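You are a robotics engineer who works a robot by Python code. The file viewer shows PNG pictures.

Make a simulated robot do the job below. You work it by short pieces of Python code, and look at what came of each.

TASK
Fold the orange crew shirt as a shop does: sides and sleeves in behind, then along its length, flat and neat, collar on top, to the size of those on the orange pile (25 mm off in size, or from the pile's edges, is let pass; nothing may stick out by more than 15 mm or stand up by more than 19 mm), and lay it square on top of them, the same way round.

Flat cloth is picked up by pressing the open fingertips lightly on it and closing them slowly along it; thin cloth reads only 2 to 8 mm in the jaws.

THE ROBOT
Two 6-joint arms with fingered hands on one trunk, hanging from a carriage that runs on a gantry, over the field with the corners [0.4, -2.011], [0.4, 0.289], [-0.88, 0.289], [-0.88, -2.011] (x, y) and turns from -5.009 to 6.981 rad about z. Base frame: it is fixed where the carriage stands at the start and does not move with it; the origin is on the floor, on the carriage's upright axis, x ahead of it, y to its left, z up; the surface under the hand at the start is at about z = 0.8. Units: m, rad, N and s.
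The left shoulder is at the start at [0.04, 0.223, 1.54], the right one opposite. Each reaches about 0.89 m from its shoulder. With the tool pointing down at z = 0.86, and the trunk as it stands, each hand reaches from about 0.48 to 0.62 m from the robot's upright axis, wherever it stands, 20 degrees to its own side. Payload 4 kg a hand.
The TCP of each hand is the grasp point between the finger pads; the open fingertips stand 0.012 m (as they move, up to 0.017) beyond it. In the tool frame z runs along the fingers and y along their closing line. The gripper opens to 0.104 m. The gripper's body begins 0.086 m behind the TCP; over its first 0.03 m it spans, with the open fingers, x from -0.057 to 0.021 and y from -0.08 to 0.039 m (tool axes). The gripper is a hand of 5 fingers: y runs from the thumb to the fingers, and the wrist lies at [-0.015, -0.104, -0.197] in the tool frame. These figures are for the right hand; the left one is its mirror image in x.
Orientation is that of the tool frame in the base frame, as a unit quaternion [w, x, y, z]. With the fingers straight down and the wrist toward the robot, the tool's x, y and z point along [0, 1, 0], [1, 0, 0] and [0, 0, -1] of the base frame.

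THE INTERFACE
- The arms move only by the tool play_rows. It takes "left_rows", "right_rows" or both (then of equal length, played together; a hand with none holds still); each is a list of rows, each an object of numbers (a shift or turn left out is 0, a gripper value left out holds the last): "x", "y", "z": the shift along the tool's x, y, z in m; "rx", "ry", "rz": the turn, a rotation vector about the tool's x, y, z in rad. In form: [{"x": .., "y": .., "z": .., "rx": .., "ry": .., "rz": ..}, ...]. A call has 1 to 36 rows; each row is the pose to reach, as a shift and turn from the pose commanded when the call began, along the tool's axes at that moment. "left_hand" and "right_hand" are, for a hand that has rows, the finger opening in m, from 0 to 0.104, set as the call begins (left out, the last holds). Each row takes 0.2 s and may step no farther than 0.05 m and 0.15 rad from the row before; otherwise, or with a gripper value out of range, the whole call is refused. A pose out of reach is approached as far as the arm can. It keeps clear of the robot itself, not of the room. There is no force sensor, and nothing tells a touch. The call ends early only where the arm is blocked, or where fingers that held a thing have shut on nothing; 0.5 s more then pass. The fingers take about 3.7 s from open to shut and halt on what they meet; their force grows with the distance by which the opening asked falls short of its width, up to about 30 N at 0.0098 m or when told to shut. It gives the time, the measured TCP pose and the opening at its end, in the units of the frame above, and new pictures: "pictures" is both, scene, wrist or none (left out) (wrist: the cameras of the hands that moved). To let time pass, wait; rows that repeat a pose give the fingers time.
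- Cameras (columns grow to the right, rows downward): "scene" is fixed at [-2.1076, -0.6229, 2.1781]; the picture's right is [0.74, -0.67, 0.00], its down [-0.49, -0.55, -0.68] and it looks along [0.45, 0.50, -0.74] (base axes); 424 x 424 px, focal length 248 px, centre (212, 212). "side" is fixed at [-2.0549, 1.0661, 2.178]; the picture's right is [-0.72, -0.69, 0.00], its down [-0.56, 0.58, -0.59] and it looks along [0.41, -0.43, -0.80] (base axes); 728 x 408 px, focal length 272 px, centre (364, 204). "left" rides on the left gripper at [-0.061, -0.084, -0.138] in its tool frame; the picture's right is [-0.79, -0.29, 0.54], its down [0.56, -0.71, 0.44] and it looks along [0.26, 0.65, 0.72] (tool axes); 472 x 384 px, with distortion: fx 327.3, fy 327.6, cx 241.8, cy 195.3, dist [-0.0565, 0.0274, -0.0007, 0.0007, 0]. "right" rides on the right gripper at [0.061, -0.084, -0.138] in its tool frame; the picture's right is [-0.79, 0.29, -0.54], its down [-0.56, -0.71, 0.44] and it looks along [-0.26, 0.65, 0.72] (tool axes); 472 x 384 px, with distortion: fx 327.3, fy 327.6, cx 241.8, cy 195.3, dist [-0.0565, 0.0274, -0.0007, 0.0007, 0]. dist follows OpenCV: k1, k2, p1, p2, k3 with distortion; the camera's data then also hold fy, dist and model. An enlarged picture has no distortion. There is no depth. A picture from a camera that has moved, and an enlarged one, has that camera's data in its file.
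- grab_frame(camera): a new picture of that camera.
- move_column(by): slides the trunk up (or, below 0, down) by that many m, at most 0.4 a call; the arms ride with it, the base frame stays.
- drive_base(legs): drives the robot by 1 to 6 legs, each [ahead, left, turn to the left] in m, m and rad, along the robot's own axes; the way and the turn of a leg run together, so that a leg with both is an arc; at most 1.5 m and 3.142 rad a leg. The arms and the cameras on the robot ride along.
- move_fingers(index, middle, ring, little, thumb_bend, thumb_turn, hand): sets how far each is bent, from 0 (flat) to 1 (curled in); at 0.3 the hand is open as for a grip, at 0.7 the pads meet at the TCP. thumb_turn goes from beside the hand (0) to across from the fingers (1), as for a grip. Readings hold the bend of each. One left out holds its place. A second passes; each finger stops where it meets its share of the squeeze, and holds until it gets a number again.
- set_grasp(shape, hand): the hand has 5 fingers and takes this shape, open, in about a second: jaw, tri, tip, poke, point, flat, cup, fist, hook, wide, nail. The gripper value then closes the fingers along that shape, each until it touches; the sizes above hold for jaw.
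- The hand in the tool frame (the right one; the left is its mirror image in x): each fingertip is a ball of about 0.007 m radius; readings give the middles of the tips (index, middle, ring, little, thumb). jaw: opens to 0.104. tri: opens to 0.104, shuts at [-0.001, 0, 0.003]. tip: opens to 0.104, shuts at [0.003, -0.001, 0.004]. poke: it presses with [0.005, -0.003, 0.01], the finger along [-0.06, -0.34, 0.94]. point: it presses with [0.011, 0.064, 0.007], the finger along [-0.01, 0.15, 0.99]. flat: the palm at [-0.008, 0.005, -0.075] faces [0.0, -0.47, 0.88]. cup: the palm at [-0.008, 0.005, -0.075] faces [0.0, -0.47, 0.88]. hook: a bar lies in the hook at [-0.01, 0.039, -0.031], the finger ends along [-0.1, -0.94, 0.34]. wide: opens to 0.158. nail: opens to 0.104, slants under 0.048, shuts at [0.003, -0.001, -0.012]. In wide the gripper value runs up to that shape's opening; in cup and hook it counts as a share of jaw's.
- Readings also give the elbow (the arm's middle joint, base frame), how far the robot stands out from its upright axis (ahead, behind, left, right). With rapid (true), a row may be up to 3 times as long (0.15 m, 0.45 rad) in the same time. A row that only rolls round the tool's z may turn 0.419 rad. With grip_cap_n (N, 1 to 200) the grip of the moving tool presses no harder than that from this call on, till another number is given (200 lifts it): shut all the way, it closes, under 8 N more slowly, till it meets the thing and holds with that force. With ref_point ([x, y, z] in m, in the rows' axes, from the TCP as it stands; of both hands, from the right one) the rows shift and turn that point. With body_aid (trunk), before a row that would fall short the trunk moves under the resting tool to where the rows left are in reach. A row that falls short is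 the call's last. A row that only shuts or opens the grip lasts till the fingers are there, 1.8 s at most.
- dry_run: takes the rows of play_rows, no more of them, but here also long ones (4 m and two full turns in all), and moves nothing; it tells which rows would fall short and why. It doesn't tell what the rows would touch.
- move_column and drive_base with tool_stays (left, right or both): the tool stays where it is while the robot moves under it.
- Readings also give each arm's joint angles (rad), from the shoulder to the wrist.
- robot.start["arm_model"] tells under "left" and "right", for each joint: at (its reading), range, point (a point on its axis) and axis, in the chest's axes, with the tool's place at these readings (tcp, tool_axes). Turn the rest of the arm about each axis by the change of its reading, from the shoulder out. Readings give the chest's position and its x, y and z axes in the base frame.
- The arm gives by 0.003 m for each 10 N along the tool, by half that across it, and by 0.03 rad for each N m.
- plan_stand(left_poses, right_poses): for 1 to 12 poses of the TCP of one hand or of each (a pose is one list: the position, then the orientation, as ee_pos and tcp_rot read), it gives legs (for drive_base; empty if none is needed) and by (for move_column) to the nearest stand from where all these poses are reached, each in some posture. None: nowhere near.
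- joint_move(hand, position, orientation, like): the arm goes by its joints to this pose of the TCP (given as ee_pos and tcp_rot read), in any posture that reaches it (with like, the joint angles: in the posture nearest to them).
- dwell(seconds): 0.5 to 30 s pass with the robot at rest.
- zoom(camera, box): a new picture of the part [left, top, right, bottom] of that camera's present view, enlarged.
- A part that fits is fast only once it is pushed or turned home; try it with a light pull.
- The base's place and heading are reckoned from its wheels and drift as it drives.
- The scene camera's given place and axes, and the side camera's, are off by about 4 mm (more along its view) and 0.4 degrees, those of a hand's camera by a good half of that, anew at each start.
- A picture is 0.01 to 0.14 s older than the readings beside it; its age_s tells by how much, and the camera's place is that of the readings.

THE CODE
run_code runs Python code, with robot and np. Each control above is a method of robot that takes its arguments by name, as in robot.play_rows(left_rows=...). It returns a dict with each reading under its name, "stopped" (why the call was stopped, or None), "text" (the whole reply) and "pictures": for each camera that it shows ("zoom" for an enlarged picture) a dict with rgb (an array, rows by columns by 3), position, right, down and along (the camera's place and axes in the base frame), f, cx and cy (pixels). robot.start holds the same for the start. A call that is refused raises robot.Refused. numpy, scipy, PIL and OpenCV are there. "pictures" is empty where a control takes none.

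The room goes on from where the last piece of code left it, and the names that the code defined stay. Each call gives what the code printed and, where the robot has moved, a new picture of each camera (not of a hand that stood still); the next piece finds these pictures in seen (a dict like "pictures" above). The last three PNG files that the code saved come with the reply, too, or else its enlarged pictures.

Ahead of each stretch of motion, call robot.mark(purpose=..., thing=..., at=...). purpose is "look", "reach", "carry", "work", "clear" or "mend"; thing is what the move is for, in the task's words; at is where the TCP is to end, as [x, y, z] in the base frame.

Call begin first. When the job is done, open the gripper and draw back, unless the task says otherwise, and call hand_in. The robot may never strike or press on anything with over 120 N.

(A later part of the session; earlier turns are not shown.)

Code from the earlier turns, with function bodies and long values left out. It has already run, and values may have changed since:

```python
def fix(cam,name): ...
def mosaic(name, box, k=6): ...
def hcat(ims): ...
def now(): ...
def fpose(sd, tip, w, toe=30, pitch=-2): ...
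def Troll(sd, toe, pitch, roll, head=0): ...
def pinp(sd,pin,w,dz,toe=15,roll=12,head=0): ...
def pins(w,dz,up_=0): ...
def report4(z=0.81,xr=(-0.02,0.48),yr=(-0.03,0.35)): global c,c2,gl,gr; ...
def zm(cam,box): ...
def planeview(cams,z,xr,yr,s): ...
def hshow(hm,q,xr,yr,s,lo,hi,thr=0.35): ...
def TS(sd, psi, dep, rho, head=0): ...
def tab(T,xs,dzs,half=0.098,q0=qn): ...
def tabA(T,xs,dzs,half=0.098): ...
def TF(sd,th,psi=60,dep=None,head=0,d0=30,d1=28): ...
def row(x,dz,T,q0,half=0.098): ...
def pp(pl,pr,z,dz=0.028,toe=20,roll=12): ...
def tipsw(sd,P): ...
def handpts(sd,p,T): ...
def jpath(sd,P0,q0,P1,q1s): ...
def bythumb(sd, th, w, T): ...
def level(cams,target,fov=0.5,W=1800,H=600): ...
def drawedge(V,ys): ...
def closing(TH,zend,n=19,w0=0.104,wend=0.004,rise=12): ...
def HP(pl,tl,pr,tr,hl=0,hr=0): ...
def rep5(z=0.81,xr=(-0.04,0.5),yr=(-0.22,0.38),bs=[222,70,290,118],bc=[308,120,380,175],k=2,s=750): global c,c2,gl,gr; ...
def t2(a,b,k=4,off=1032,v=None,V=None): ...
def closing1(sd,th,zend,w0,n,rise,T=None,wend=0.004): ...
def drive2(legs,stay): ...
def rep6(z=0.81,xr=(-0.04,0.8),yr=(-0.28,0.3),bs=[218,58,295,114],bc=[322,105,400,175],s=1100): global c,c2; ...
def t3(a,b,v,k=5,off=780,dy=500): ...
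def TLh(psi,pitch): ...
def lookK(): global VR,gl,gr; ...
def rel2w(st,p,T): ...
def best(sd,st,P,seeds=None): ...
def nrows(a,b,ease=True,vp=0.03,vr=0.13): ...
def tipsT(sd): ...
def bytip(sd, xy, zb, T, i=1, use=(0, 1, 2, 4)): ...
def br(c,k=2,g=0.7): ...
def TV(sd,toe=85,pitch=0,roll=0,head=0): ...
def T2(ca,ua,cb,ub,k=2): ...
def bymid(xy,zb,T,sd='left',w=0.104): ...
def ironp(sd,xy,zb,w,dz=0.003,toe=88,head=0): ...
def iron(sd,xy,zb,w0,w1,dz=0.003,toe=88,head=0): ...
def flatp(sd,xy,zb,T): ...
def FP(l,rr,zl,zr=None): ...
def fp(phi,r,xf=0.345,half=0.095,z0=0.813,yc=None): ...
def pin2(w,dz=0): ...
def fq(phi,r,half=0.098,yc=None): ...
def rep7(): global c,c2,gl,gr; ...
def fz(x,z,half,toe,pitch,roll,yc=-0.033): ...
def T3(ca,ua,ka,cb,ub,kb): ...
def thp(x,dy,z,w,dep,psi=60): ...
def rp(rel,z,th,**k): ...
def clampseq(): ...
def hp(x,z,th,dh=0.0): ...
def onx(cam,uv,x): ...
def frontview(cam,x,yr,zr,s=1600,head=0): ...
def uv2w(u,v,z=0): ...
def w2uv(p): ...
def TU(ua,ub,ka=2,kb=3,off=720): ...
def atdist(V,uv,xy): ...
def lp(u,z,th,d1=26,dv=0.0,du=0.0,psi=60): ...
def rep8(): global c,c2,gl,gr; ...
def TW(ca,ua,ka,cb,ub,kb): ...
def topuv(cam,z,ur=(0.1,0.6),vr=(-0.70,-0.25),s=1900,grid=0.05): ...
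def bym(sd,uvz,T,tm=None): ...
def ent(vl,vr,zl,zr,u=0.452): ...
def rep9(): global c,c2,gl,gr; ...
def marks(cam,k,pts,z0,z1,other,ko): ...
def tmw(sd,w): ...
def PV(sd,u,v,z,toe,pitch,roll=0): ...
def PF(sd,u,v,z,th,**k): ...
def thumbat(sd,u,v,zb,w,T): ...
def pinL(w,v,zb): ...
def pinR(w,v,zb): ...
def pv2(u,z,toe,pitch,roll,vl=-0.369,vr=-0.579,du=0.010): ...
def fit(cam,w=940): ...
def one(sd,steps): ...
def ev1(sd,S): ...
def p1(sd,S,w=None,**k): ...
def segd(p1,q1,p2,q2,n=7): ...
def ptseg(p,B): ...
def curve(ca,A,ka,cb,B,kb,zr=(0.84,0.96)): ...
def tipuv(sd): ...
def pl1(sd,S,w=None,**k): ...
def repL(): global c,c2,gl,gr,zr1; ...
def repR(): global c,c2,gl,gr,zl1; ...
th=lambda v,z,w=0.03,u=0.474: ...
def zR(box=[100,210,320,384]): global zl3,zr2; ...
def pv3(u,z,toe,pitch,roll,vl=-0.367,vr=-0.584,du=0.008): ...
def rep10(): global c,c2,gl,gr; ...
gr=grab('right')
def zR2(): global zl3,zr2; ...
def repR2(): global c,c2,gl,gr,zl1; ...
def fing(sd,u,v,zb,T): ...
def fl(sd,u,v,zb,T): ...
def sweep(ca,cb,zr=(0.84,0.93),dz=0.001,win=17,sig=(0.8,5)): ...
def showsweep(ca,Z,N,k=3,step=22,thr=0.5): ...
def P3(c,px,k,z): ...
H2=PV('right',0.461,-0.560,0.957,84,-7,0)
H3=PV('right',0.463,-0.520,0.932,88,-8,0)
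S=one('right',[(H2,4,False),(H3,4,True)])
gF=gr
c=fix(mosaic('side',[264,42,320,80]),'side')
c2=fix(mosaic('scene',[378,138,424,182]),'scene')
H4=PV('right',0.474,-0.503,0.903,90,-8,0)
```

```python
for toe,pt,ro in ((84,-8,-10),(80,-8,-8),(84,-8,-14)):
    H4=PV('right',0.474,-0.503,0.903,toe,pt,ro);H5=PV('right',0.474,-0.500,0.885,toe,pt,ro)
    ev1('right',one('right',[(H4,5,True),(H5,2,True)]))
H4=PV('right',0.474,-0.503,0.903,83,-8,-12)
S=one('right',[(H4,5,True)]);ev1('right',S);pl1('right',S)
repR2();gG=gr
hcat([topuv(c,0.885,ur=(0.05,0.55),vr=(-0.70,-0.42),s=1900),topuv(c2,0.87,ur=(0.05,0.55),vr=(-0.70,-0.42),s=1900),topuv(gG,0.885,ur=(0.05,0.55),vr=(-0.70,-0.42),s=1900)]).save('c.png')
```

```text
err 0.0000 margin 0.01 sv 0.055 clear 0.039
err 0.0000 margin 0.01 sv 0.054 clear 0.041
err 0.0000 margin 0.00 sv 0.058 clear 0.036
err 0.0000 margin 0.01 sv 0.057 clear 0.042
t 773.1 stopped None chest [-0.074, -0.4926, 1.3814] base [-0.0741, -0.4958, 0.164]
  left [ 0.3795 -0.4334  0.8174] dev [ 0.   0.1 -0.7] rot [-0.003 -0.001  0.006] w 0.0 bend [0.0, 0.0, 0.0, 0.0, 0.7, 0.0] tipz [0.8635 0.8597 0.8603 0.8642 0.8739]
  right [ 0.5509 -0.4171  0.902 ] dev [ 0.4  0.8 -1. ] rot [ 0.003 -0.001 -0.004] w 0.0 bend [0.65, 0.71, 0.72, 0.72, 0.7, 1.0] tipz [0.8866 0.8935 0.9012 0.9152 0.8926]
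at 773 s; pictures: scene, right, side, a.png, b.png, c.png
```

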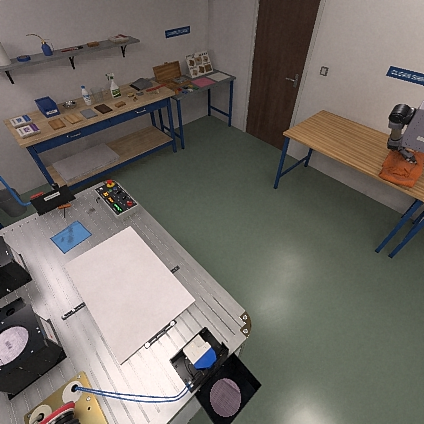

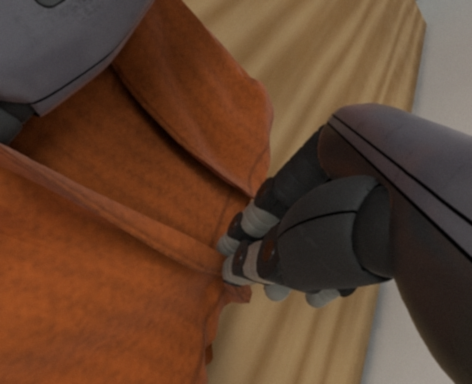

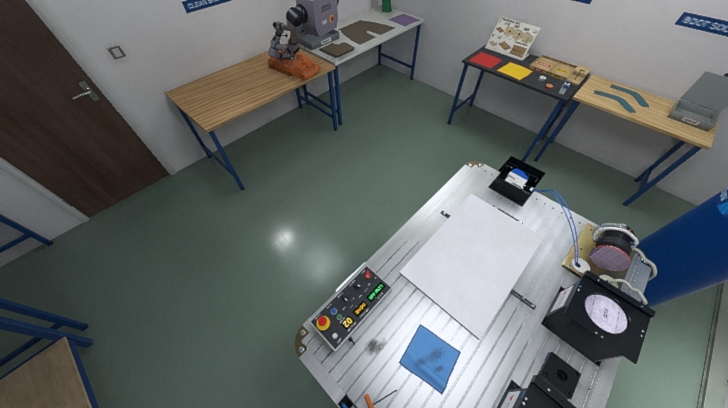

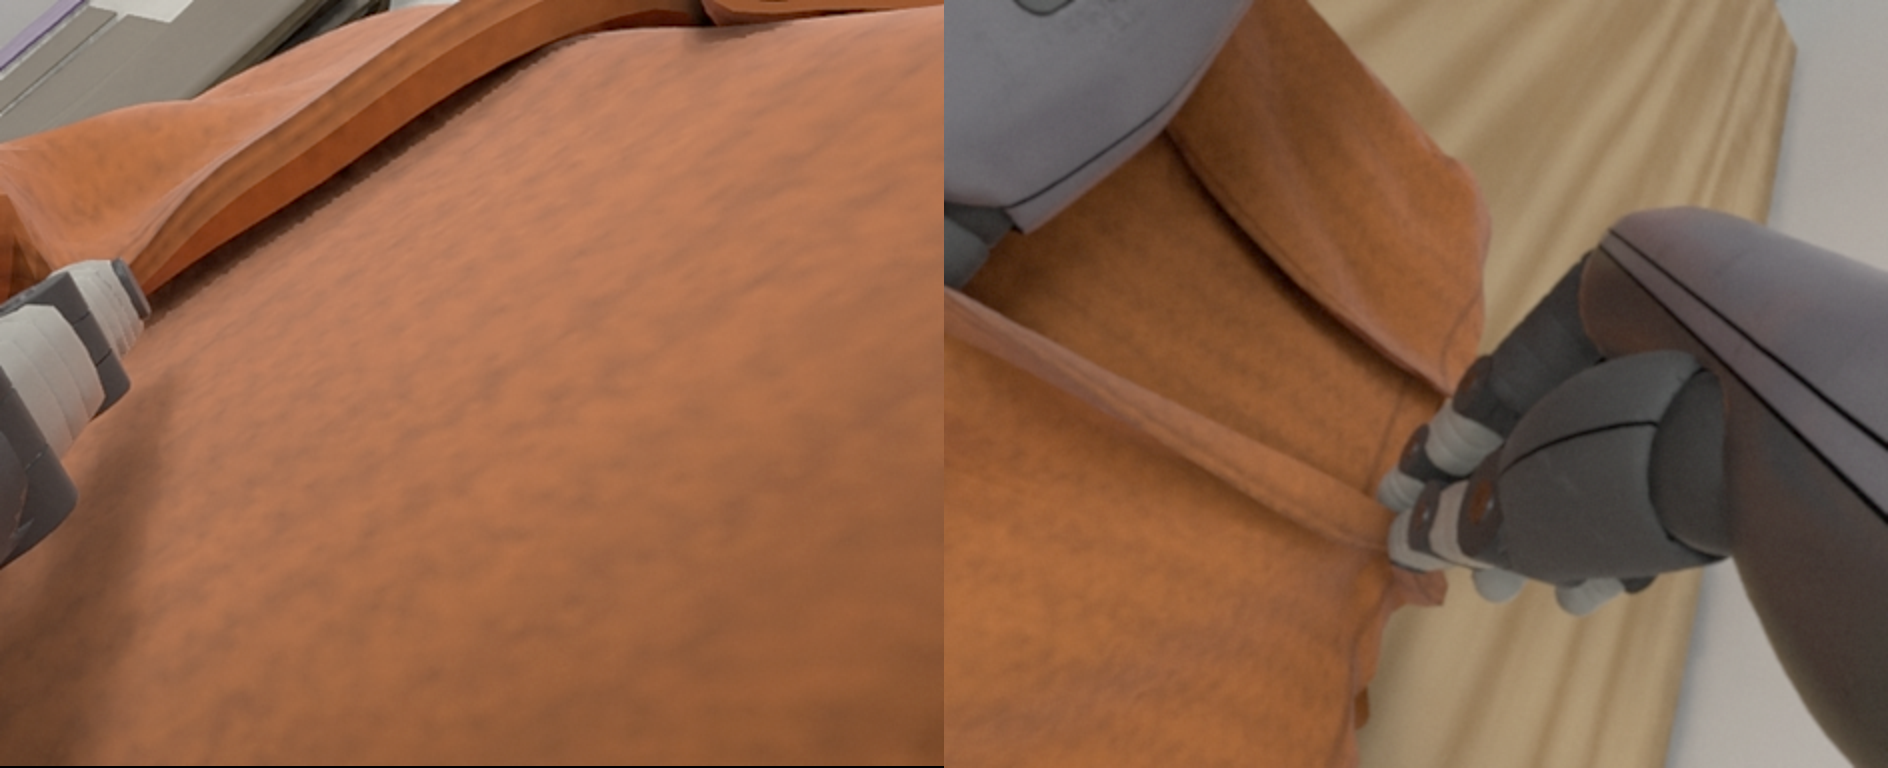

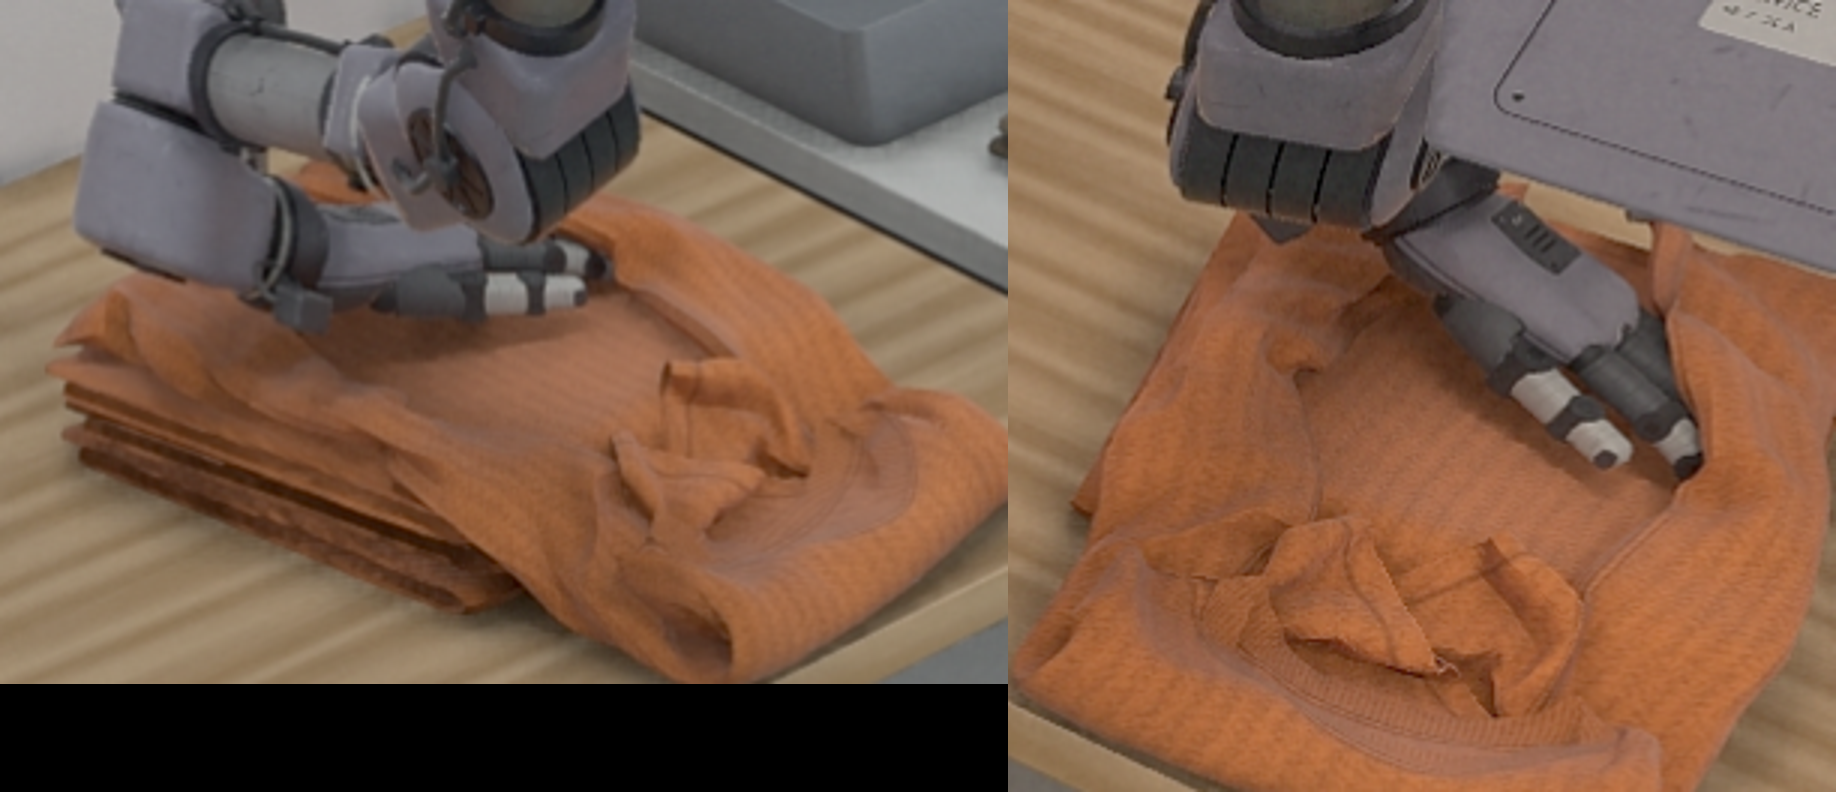

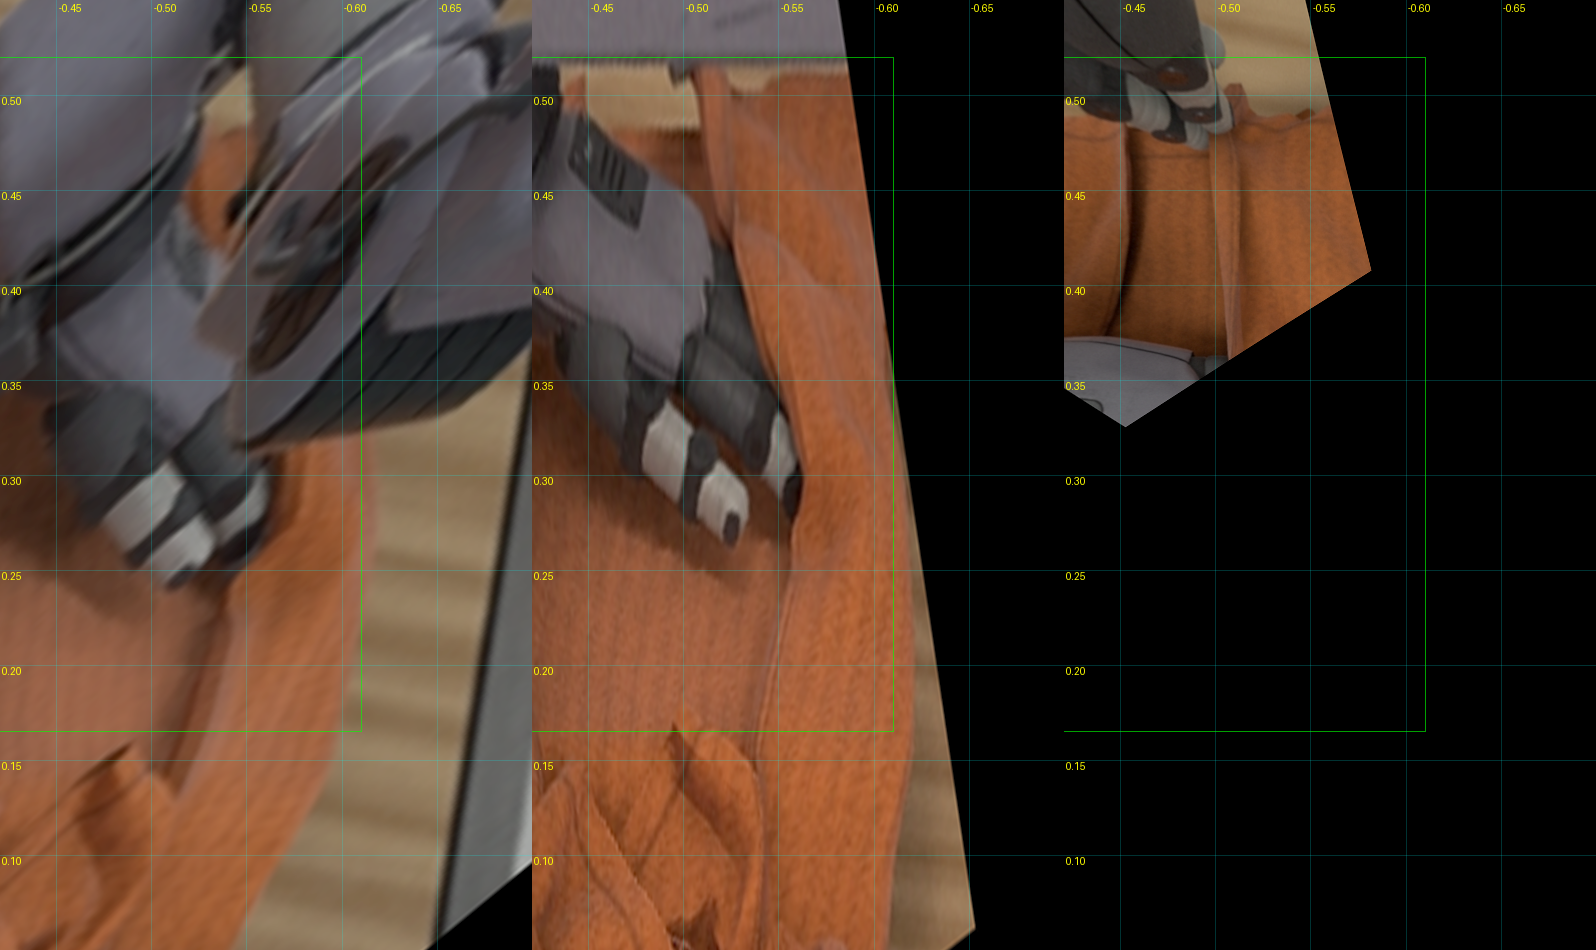

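```python
T=Troll('left',101,17,3,9.5)
W1=fl('left',0.296,-0.580,0.863,T);W2=fl('left',0.304,-0.535,0.872,T);W3=fl('left',0.314,-0.48,0.892,T);W4=fl('left',0.32,-0.43,0.935,Troll('left',92,15,2,9.5))
S=one('left',[(W1,1,False),(W2,4,False),(W3,4,False),(W4,4,True)]);ev1('left',S)
robot.mark(purpose='clear',thing='orange crew shirt: slide the left fingers out of the fold',at=[float(x) for x in W4[0]])
pl1('left',S)
repR2();gG=gr
hcat([topuv(c,0.885,ur=(0.05,0.55),vr=(-0.70,-0.42),s=1900),topuv(c2,0.87,ur=(0.05,0.55),vr=(-0.70,-0.42),s=1900),topuv(gG,0.885,ur=(0.05,0.55),vr=(-0.70,-0.42),s=1900)]).save('c.png')
```

```text
err 0.0000 margin 0.01 sv 0.076 clear 0.041
t 776.5 stopped None chest [-0.0739, -0.4927, 1.3813] base [-0.0741, -0.4958, 0.162]
  left [ 0.363  -0.2752  0.8975] dev [-0.3  0.2 -1. ] rot [ 0.003 -0.001  0.003] w 0.0 bend [0.0, 0.0, 0.0, 0.0, 0.7, 0.0] tipz [0.94   0.9361 0.9378 0.9428 0.9516]
  right [ 0.5511 -0.4174  0.9022] dev [ 0.6  0.5 -0.8] rot [ 0.004 -0.    -0.001] w 0.0 bend [0.65, 0.71, 0.72, 0.72, 0.7, 1.0] tipz [0.8868 0.8937 0.9014 0.9154 0.8928]
at 777 s; pictures: scene, left, side, a.png, b.png, c.png
```

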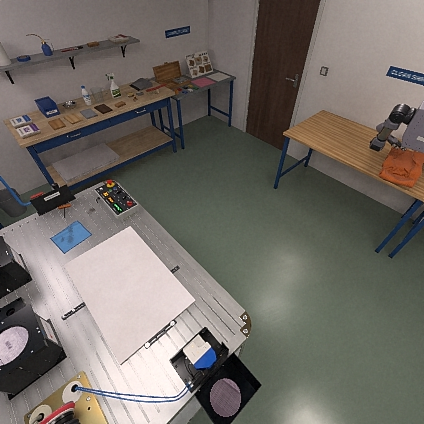

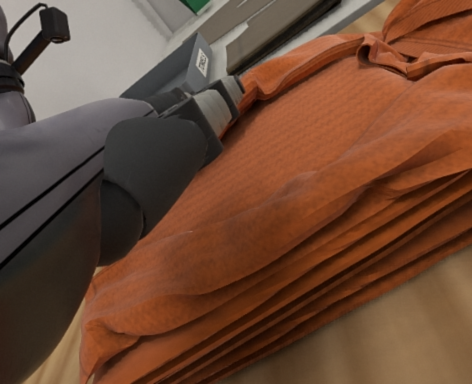

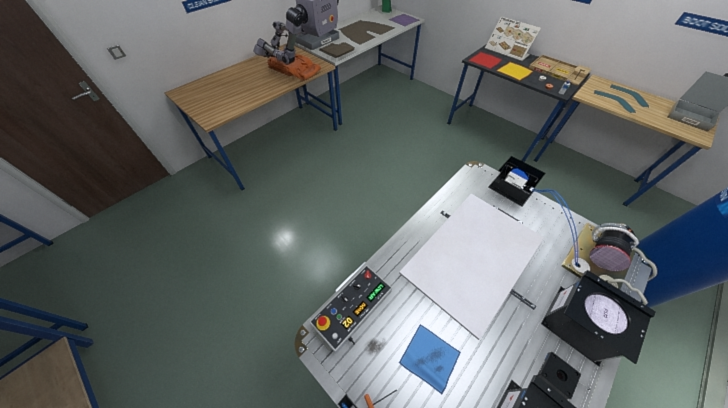

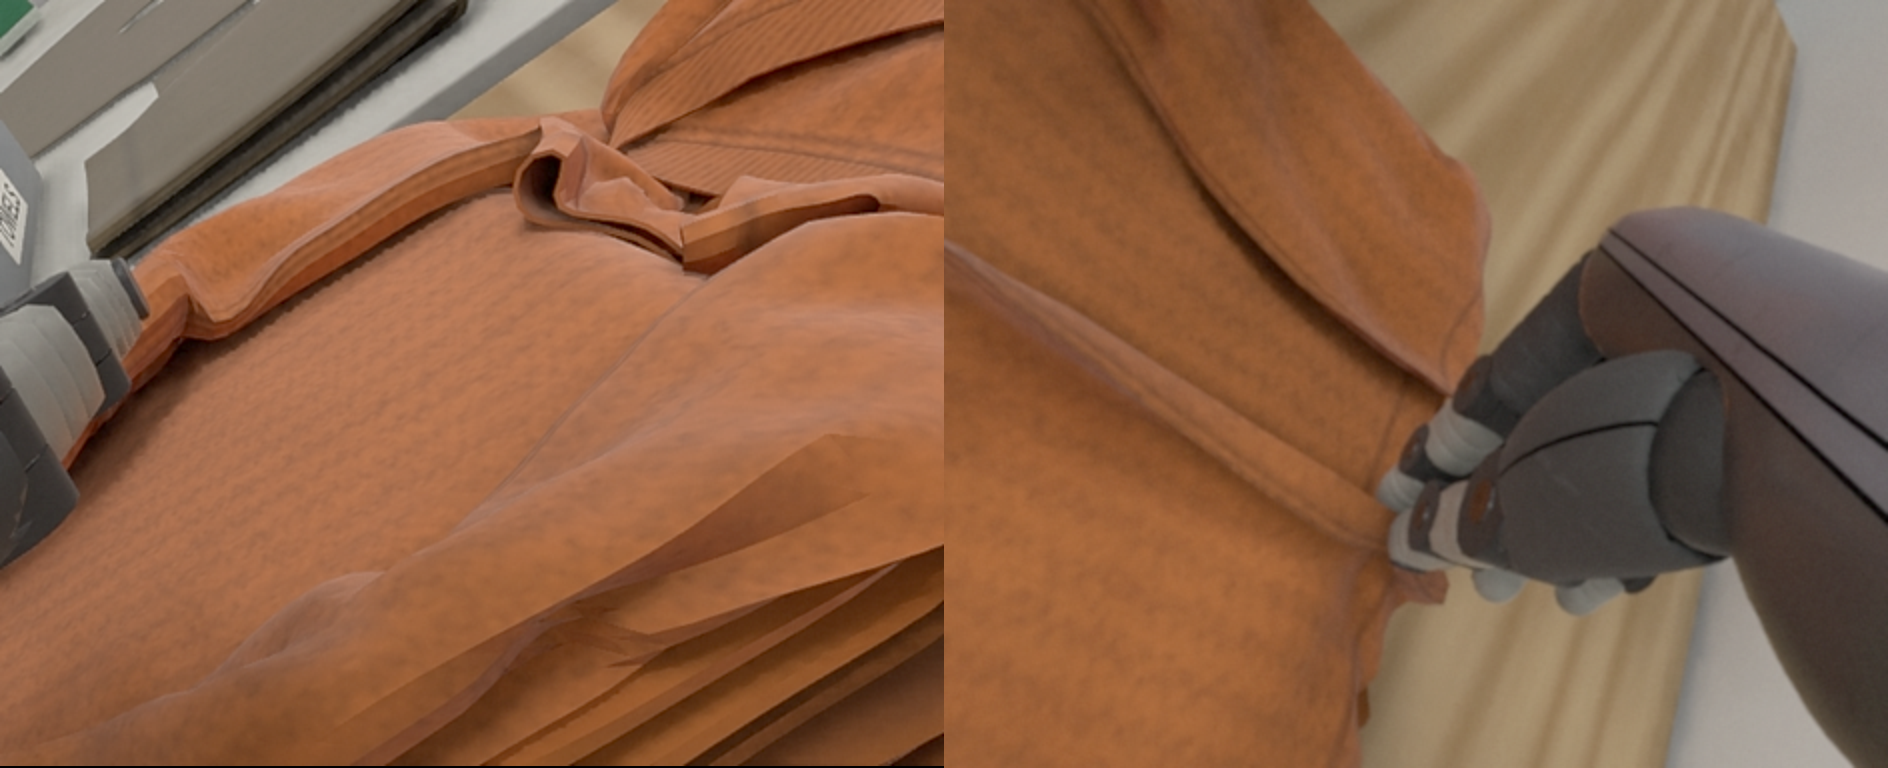

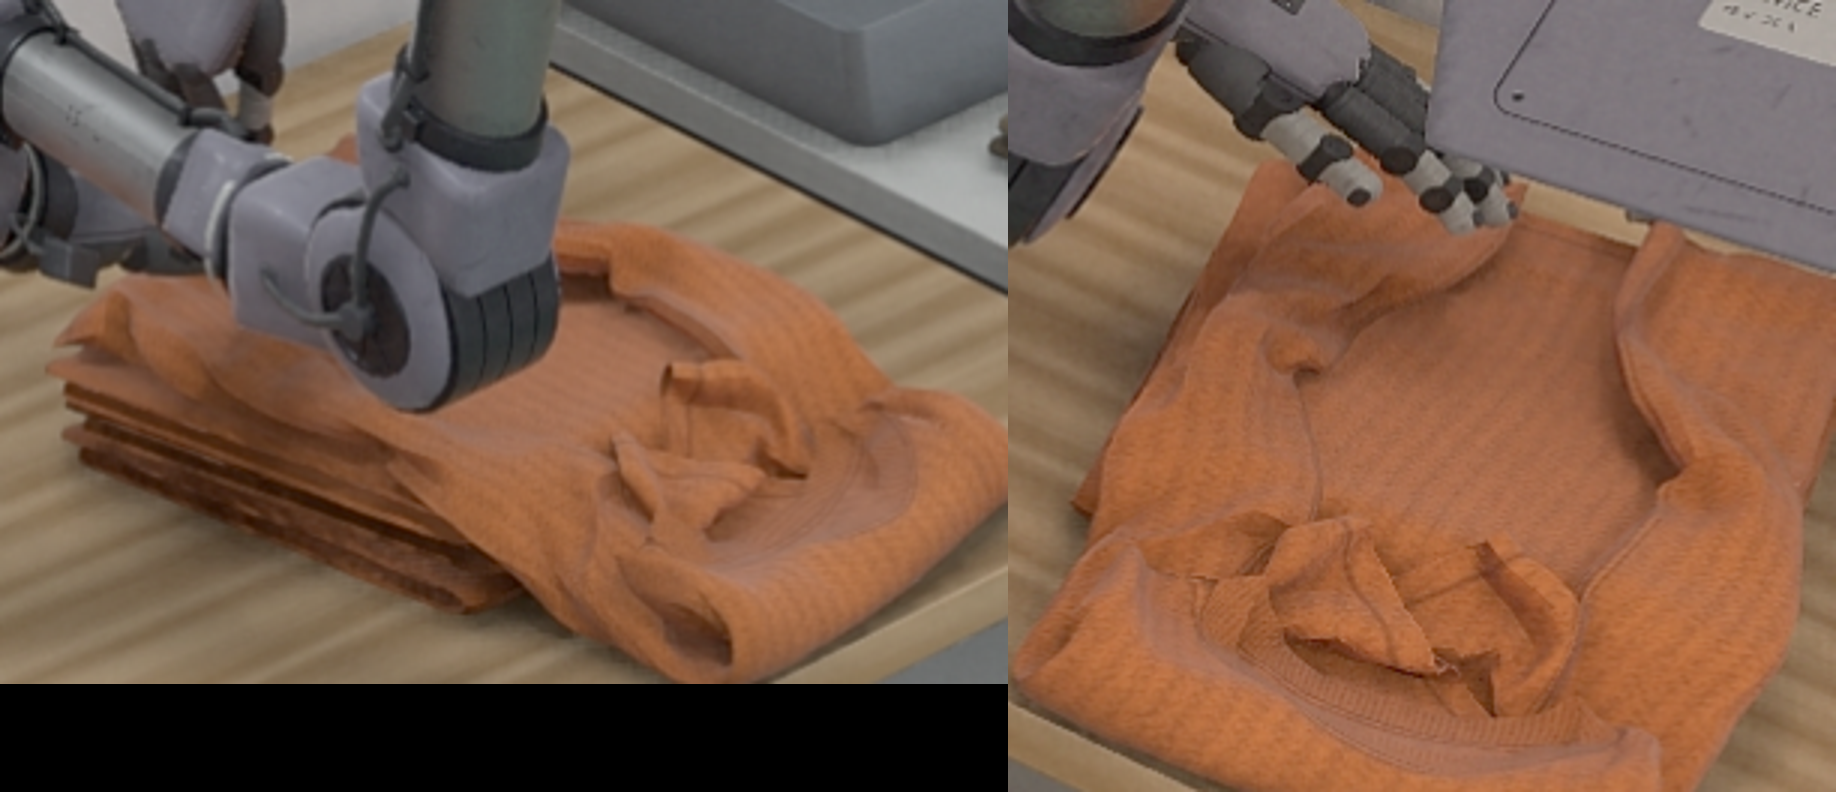

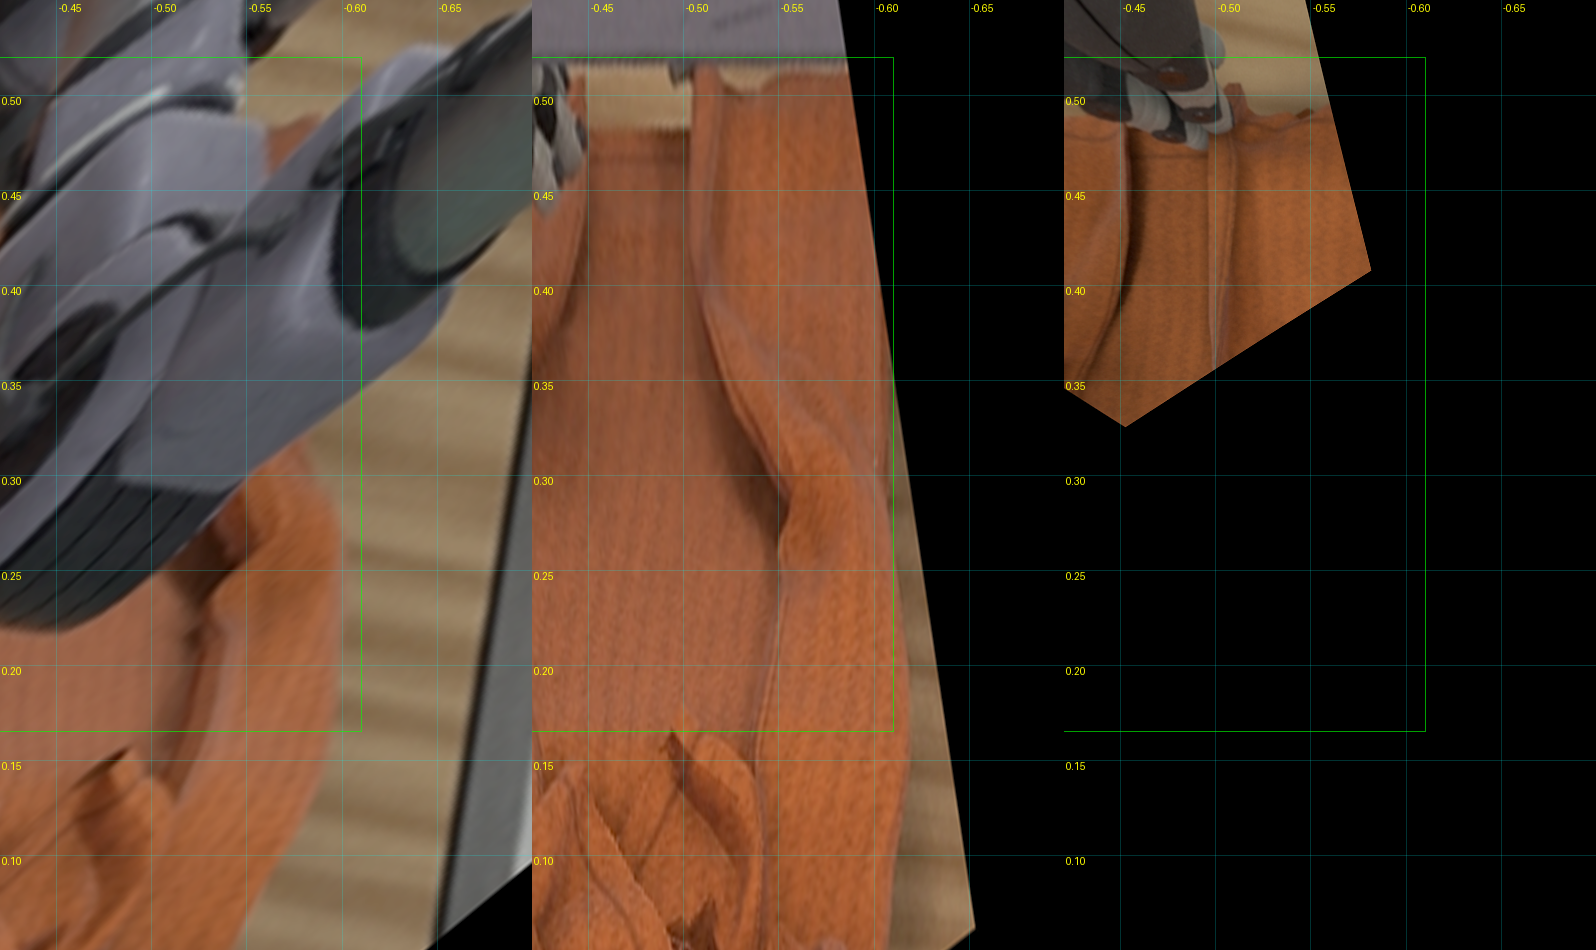

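```python
H5=PV('right',0.487,-0.500,0.893,82,-8,-17)
S=one('right',[(H5,4,True)]);ev1('right',S)
robot.mark(purpose='work',thing='orange crew shirt: lay the right side flat',at=[float(x) for x in H5[0]])
pl1('right',S)
repR2();gG=gr
hcat([topuv(c,0.885,ur=(0.05,0.55),vr=(-0.70,-0.42),s=1900),topuv(c2,0.87,ur=(0.05,0.55),vr=(-0.70,-0.42),s=1900),topuv(gG,0.875,ur=(0.05,0.55),vr=(-0.70,-0.42),s=1900)]).save('c.png')
```

```text
err 0.0001 margin 0.00 sv 0.075 clear 0.105
t 777.8 stopped None chest [-0.074, -0.4927, 1.3813] base [-0.0741, -0.4958, 0.164]
  left [ 0.3627 -0.2758  0.8975] dev [-0.6 -0.4 -1. ] rot [ 0.001 -0.001  0.001] w 0.0 bend [0.0, 0.0, 0.0, 0.0, 0.7, 0.0] tipz [0.9401 0.9363 0.938  0.943  0.9517]
  right [ 0.5632 -0.4125  0.8919] dev [ 0.4  0.3 -1.1] rot [0.004 0.003 0.004] w 0.0 bend [0.65, 0.71, 0.72, 0.72, 0.7, 1.0] tipz [0.8761 0.8842 0.8931 0.9083 0.8827]
at 778 s; pictures: scene, right, side, a.png, b.png, c.png
```

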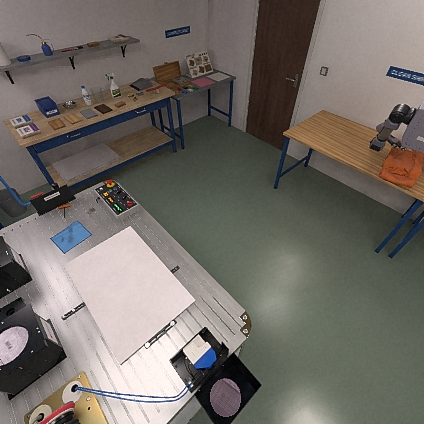

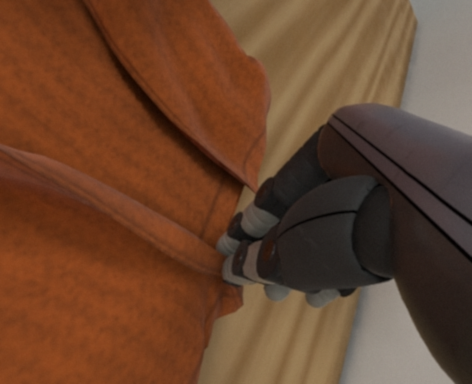

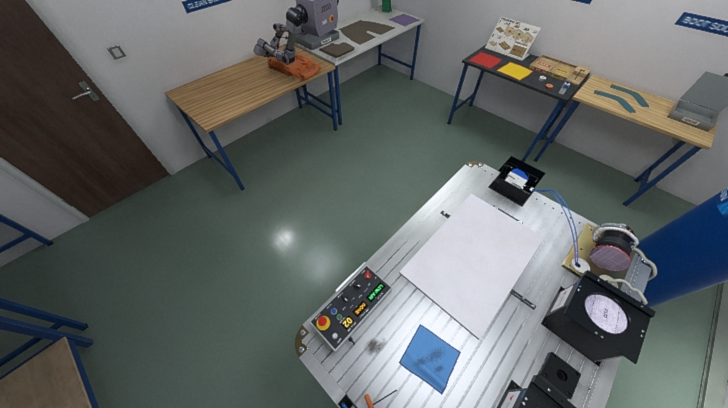

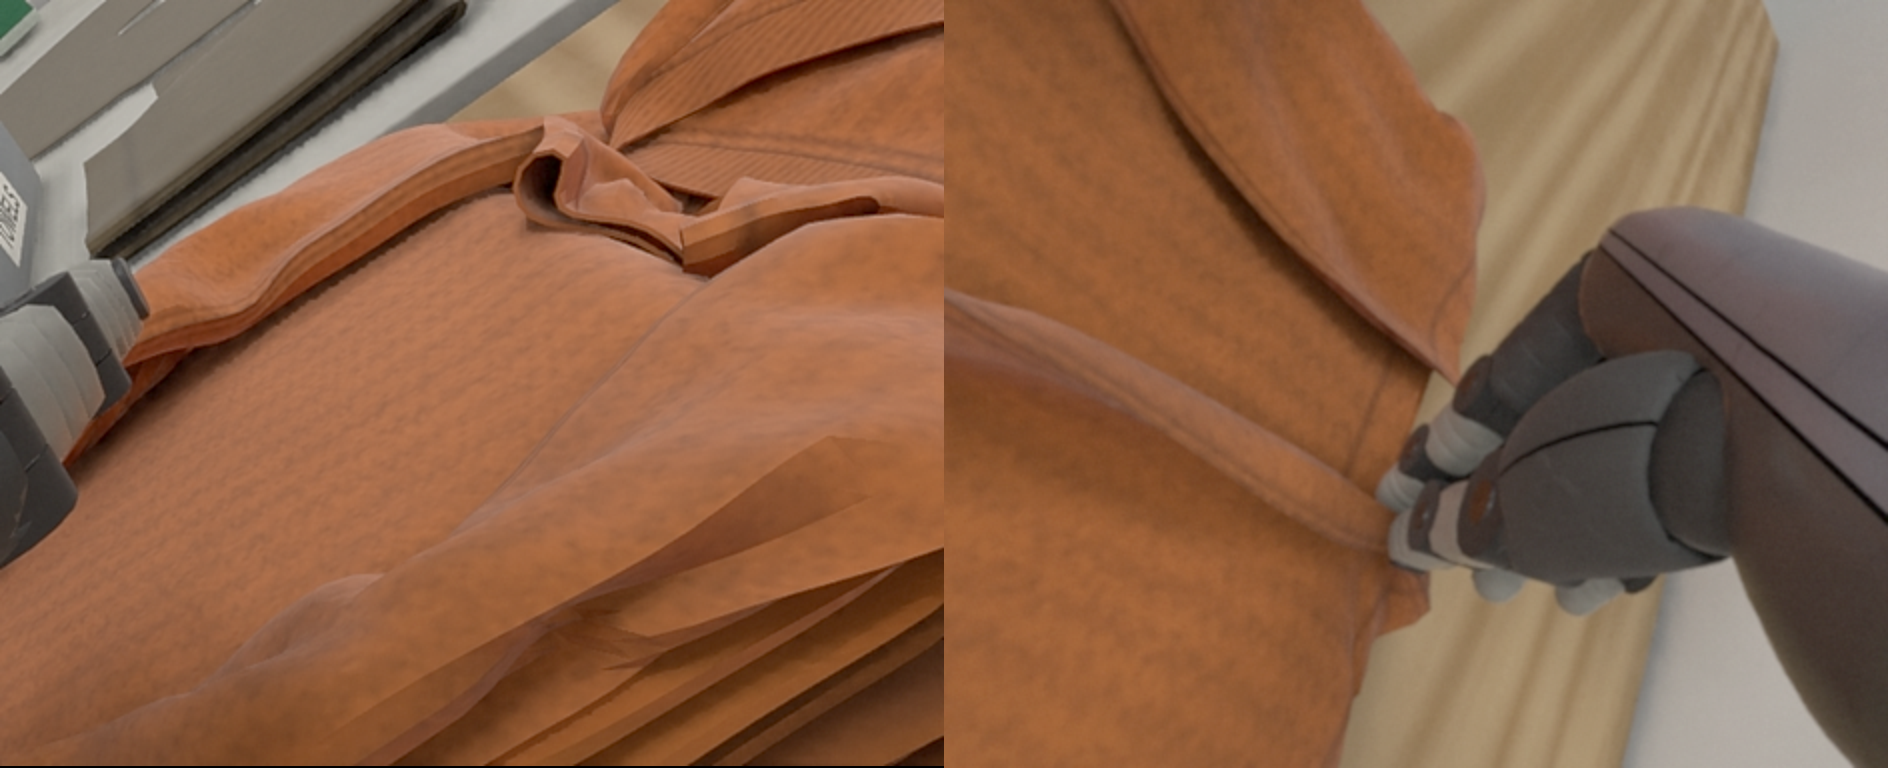

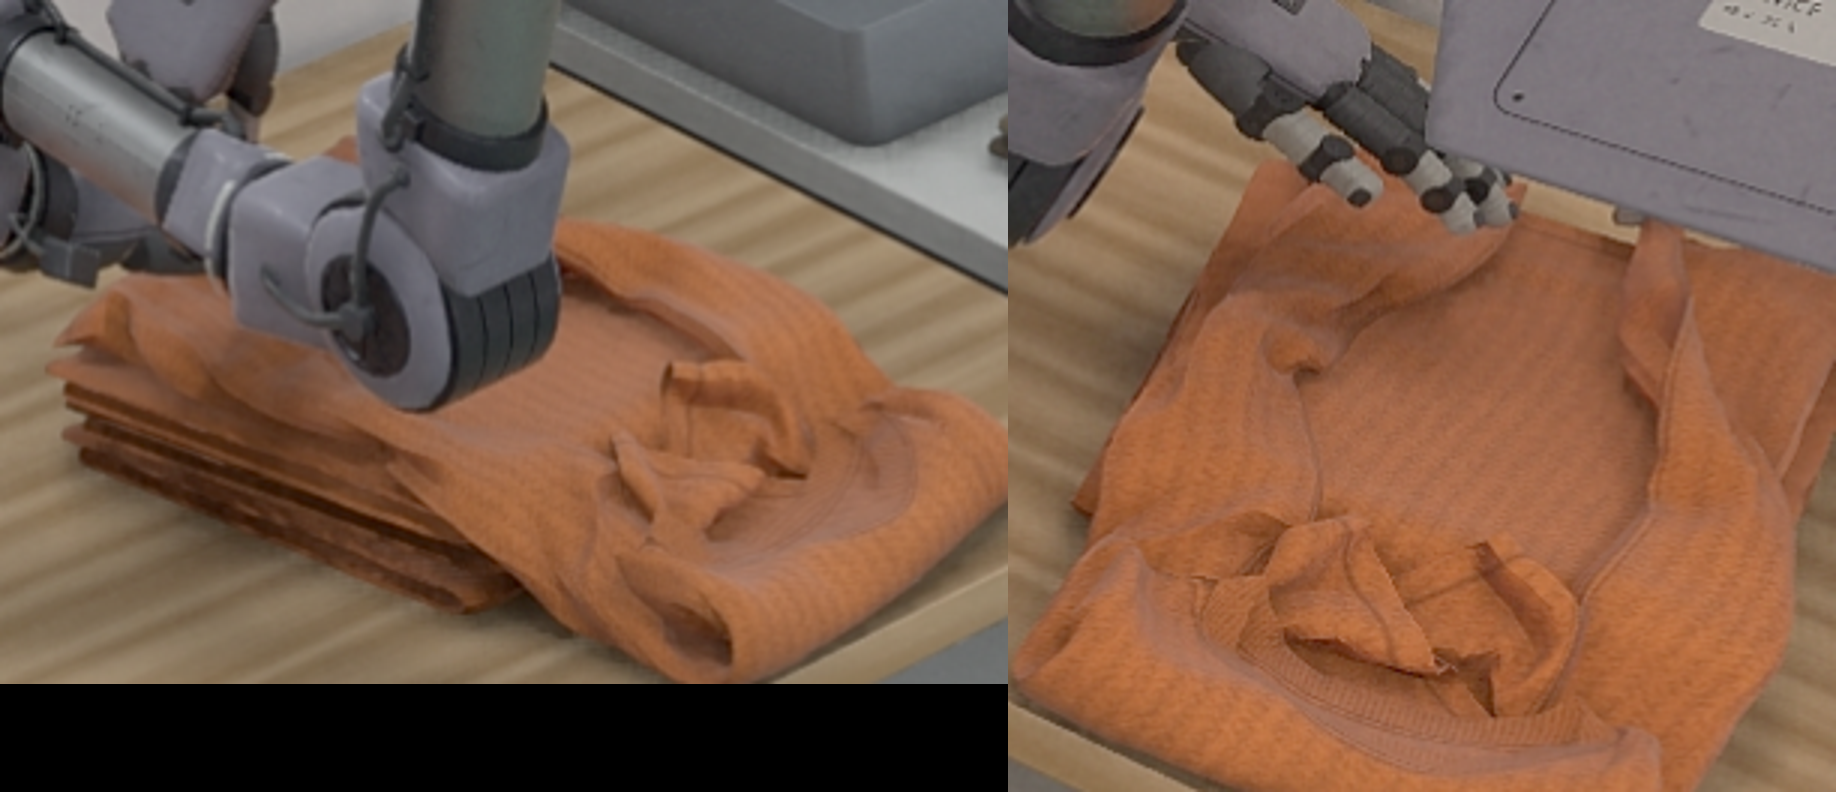

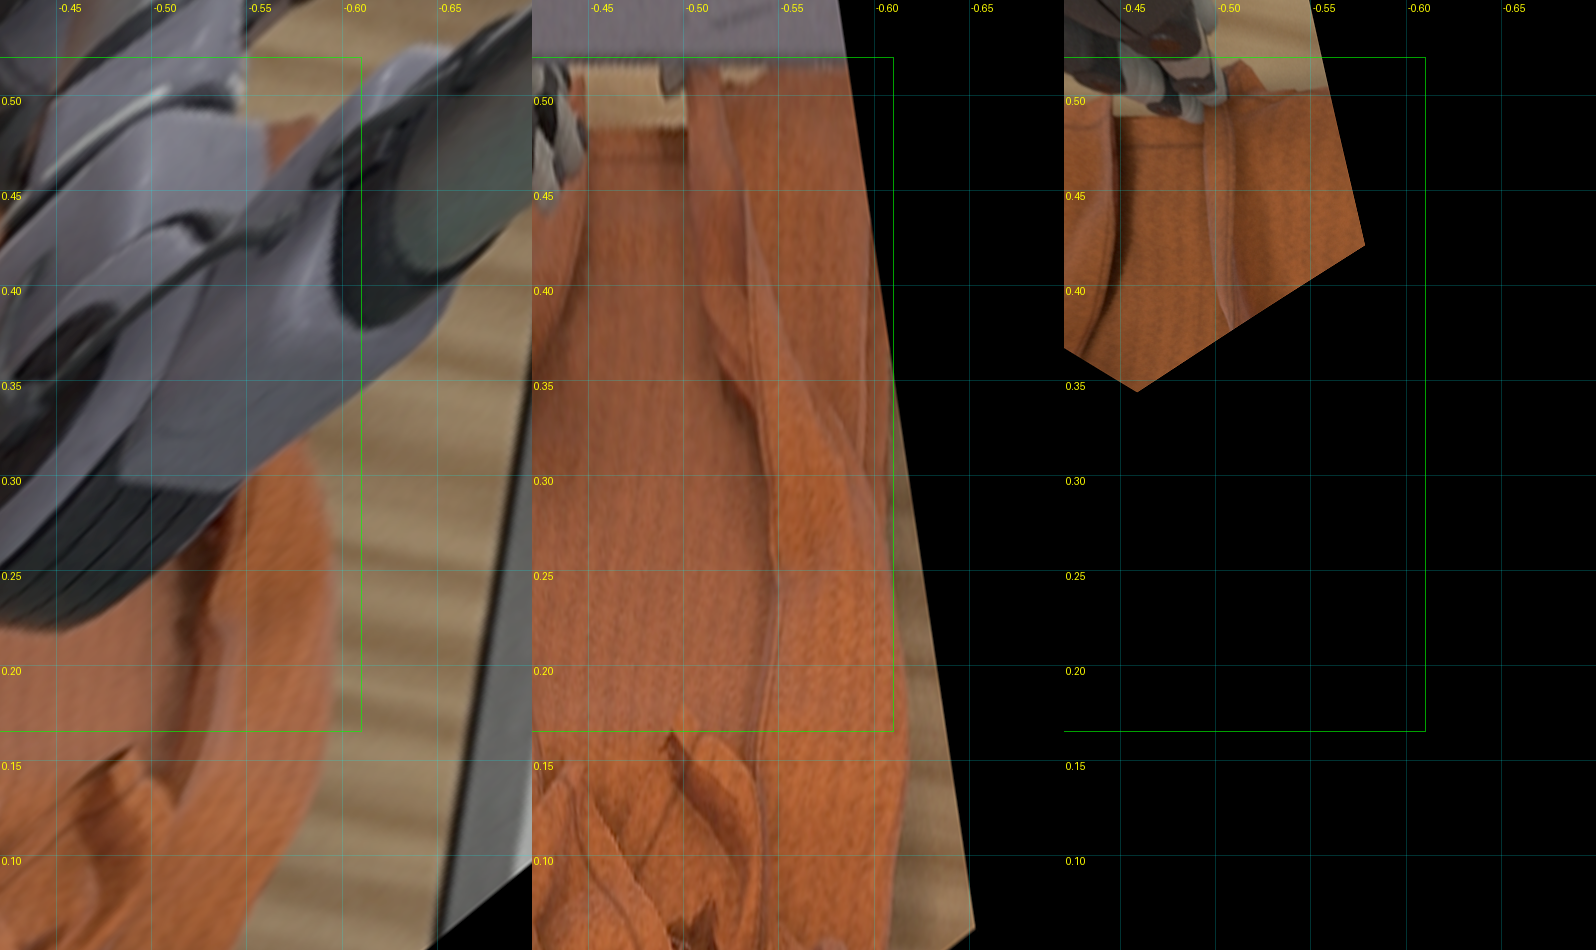

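```python
H6=PV('right',0.472,-0.504,0.884,83,-9,-12)
S=one('right',[(H6,4,True)]);ev1('right',S)
pl1('right',S)
repR2();gG=gr
hcat([topuv(c,0.885,ur=(0.05,0.55),vr=(-0.70,-0.42),s=1900),topuv(c2,0.87,ur=(0.05,0.55),vr=(-0.70,-0.42),s=1900),topuv(gG,0.875,ur=(0.05,0.55),vr=(-0.70,-0.42),s=1900)]).save('c.png')
```

```text
err 0.0001 margin 0.01 sv 0.068 clear 0.101
t 779.9 stopped None chest [-0.074, -0.4927, 1.3813] base [-0.0741, -0.4958, 0.164]
  left [ 0.3627 -0.2757  0.8975] dev [-0.6 -0.3 -1. ] rot [ 0.001 -0.001  0.001] w 0.0 bend [0.0, 0.0, 0.0, 0.0, 0.7, 0.0] tipz [0.9401 0.9363 0.938  0.943  0.9517]
  right [ 0.5481 -0.4188  0.8831] dev [-0.6  0.4 -0.9] rot [-0.002 -0.002 -0.002] w 0.0 bend [0.65, 0.71, 0.72, 0.72, 0.7, 1.0] tipz [0.8675 0.8746 0.8823 0.8963 0.8738]
at 780 s; pictures: scene, right, side, a.png, b.png, c.png
```

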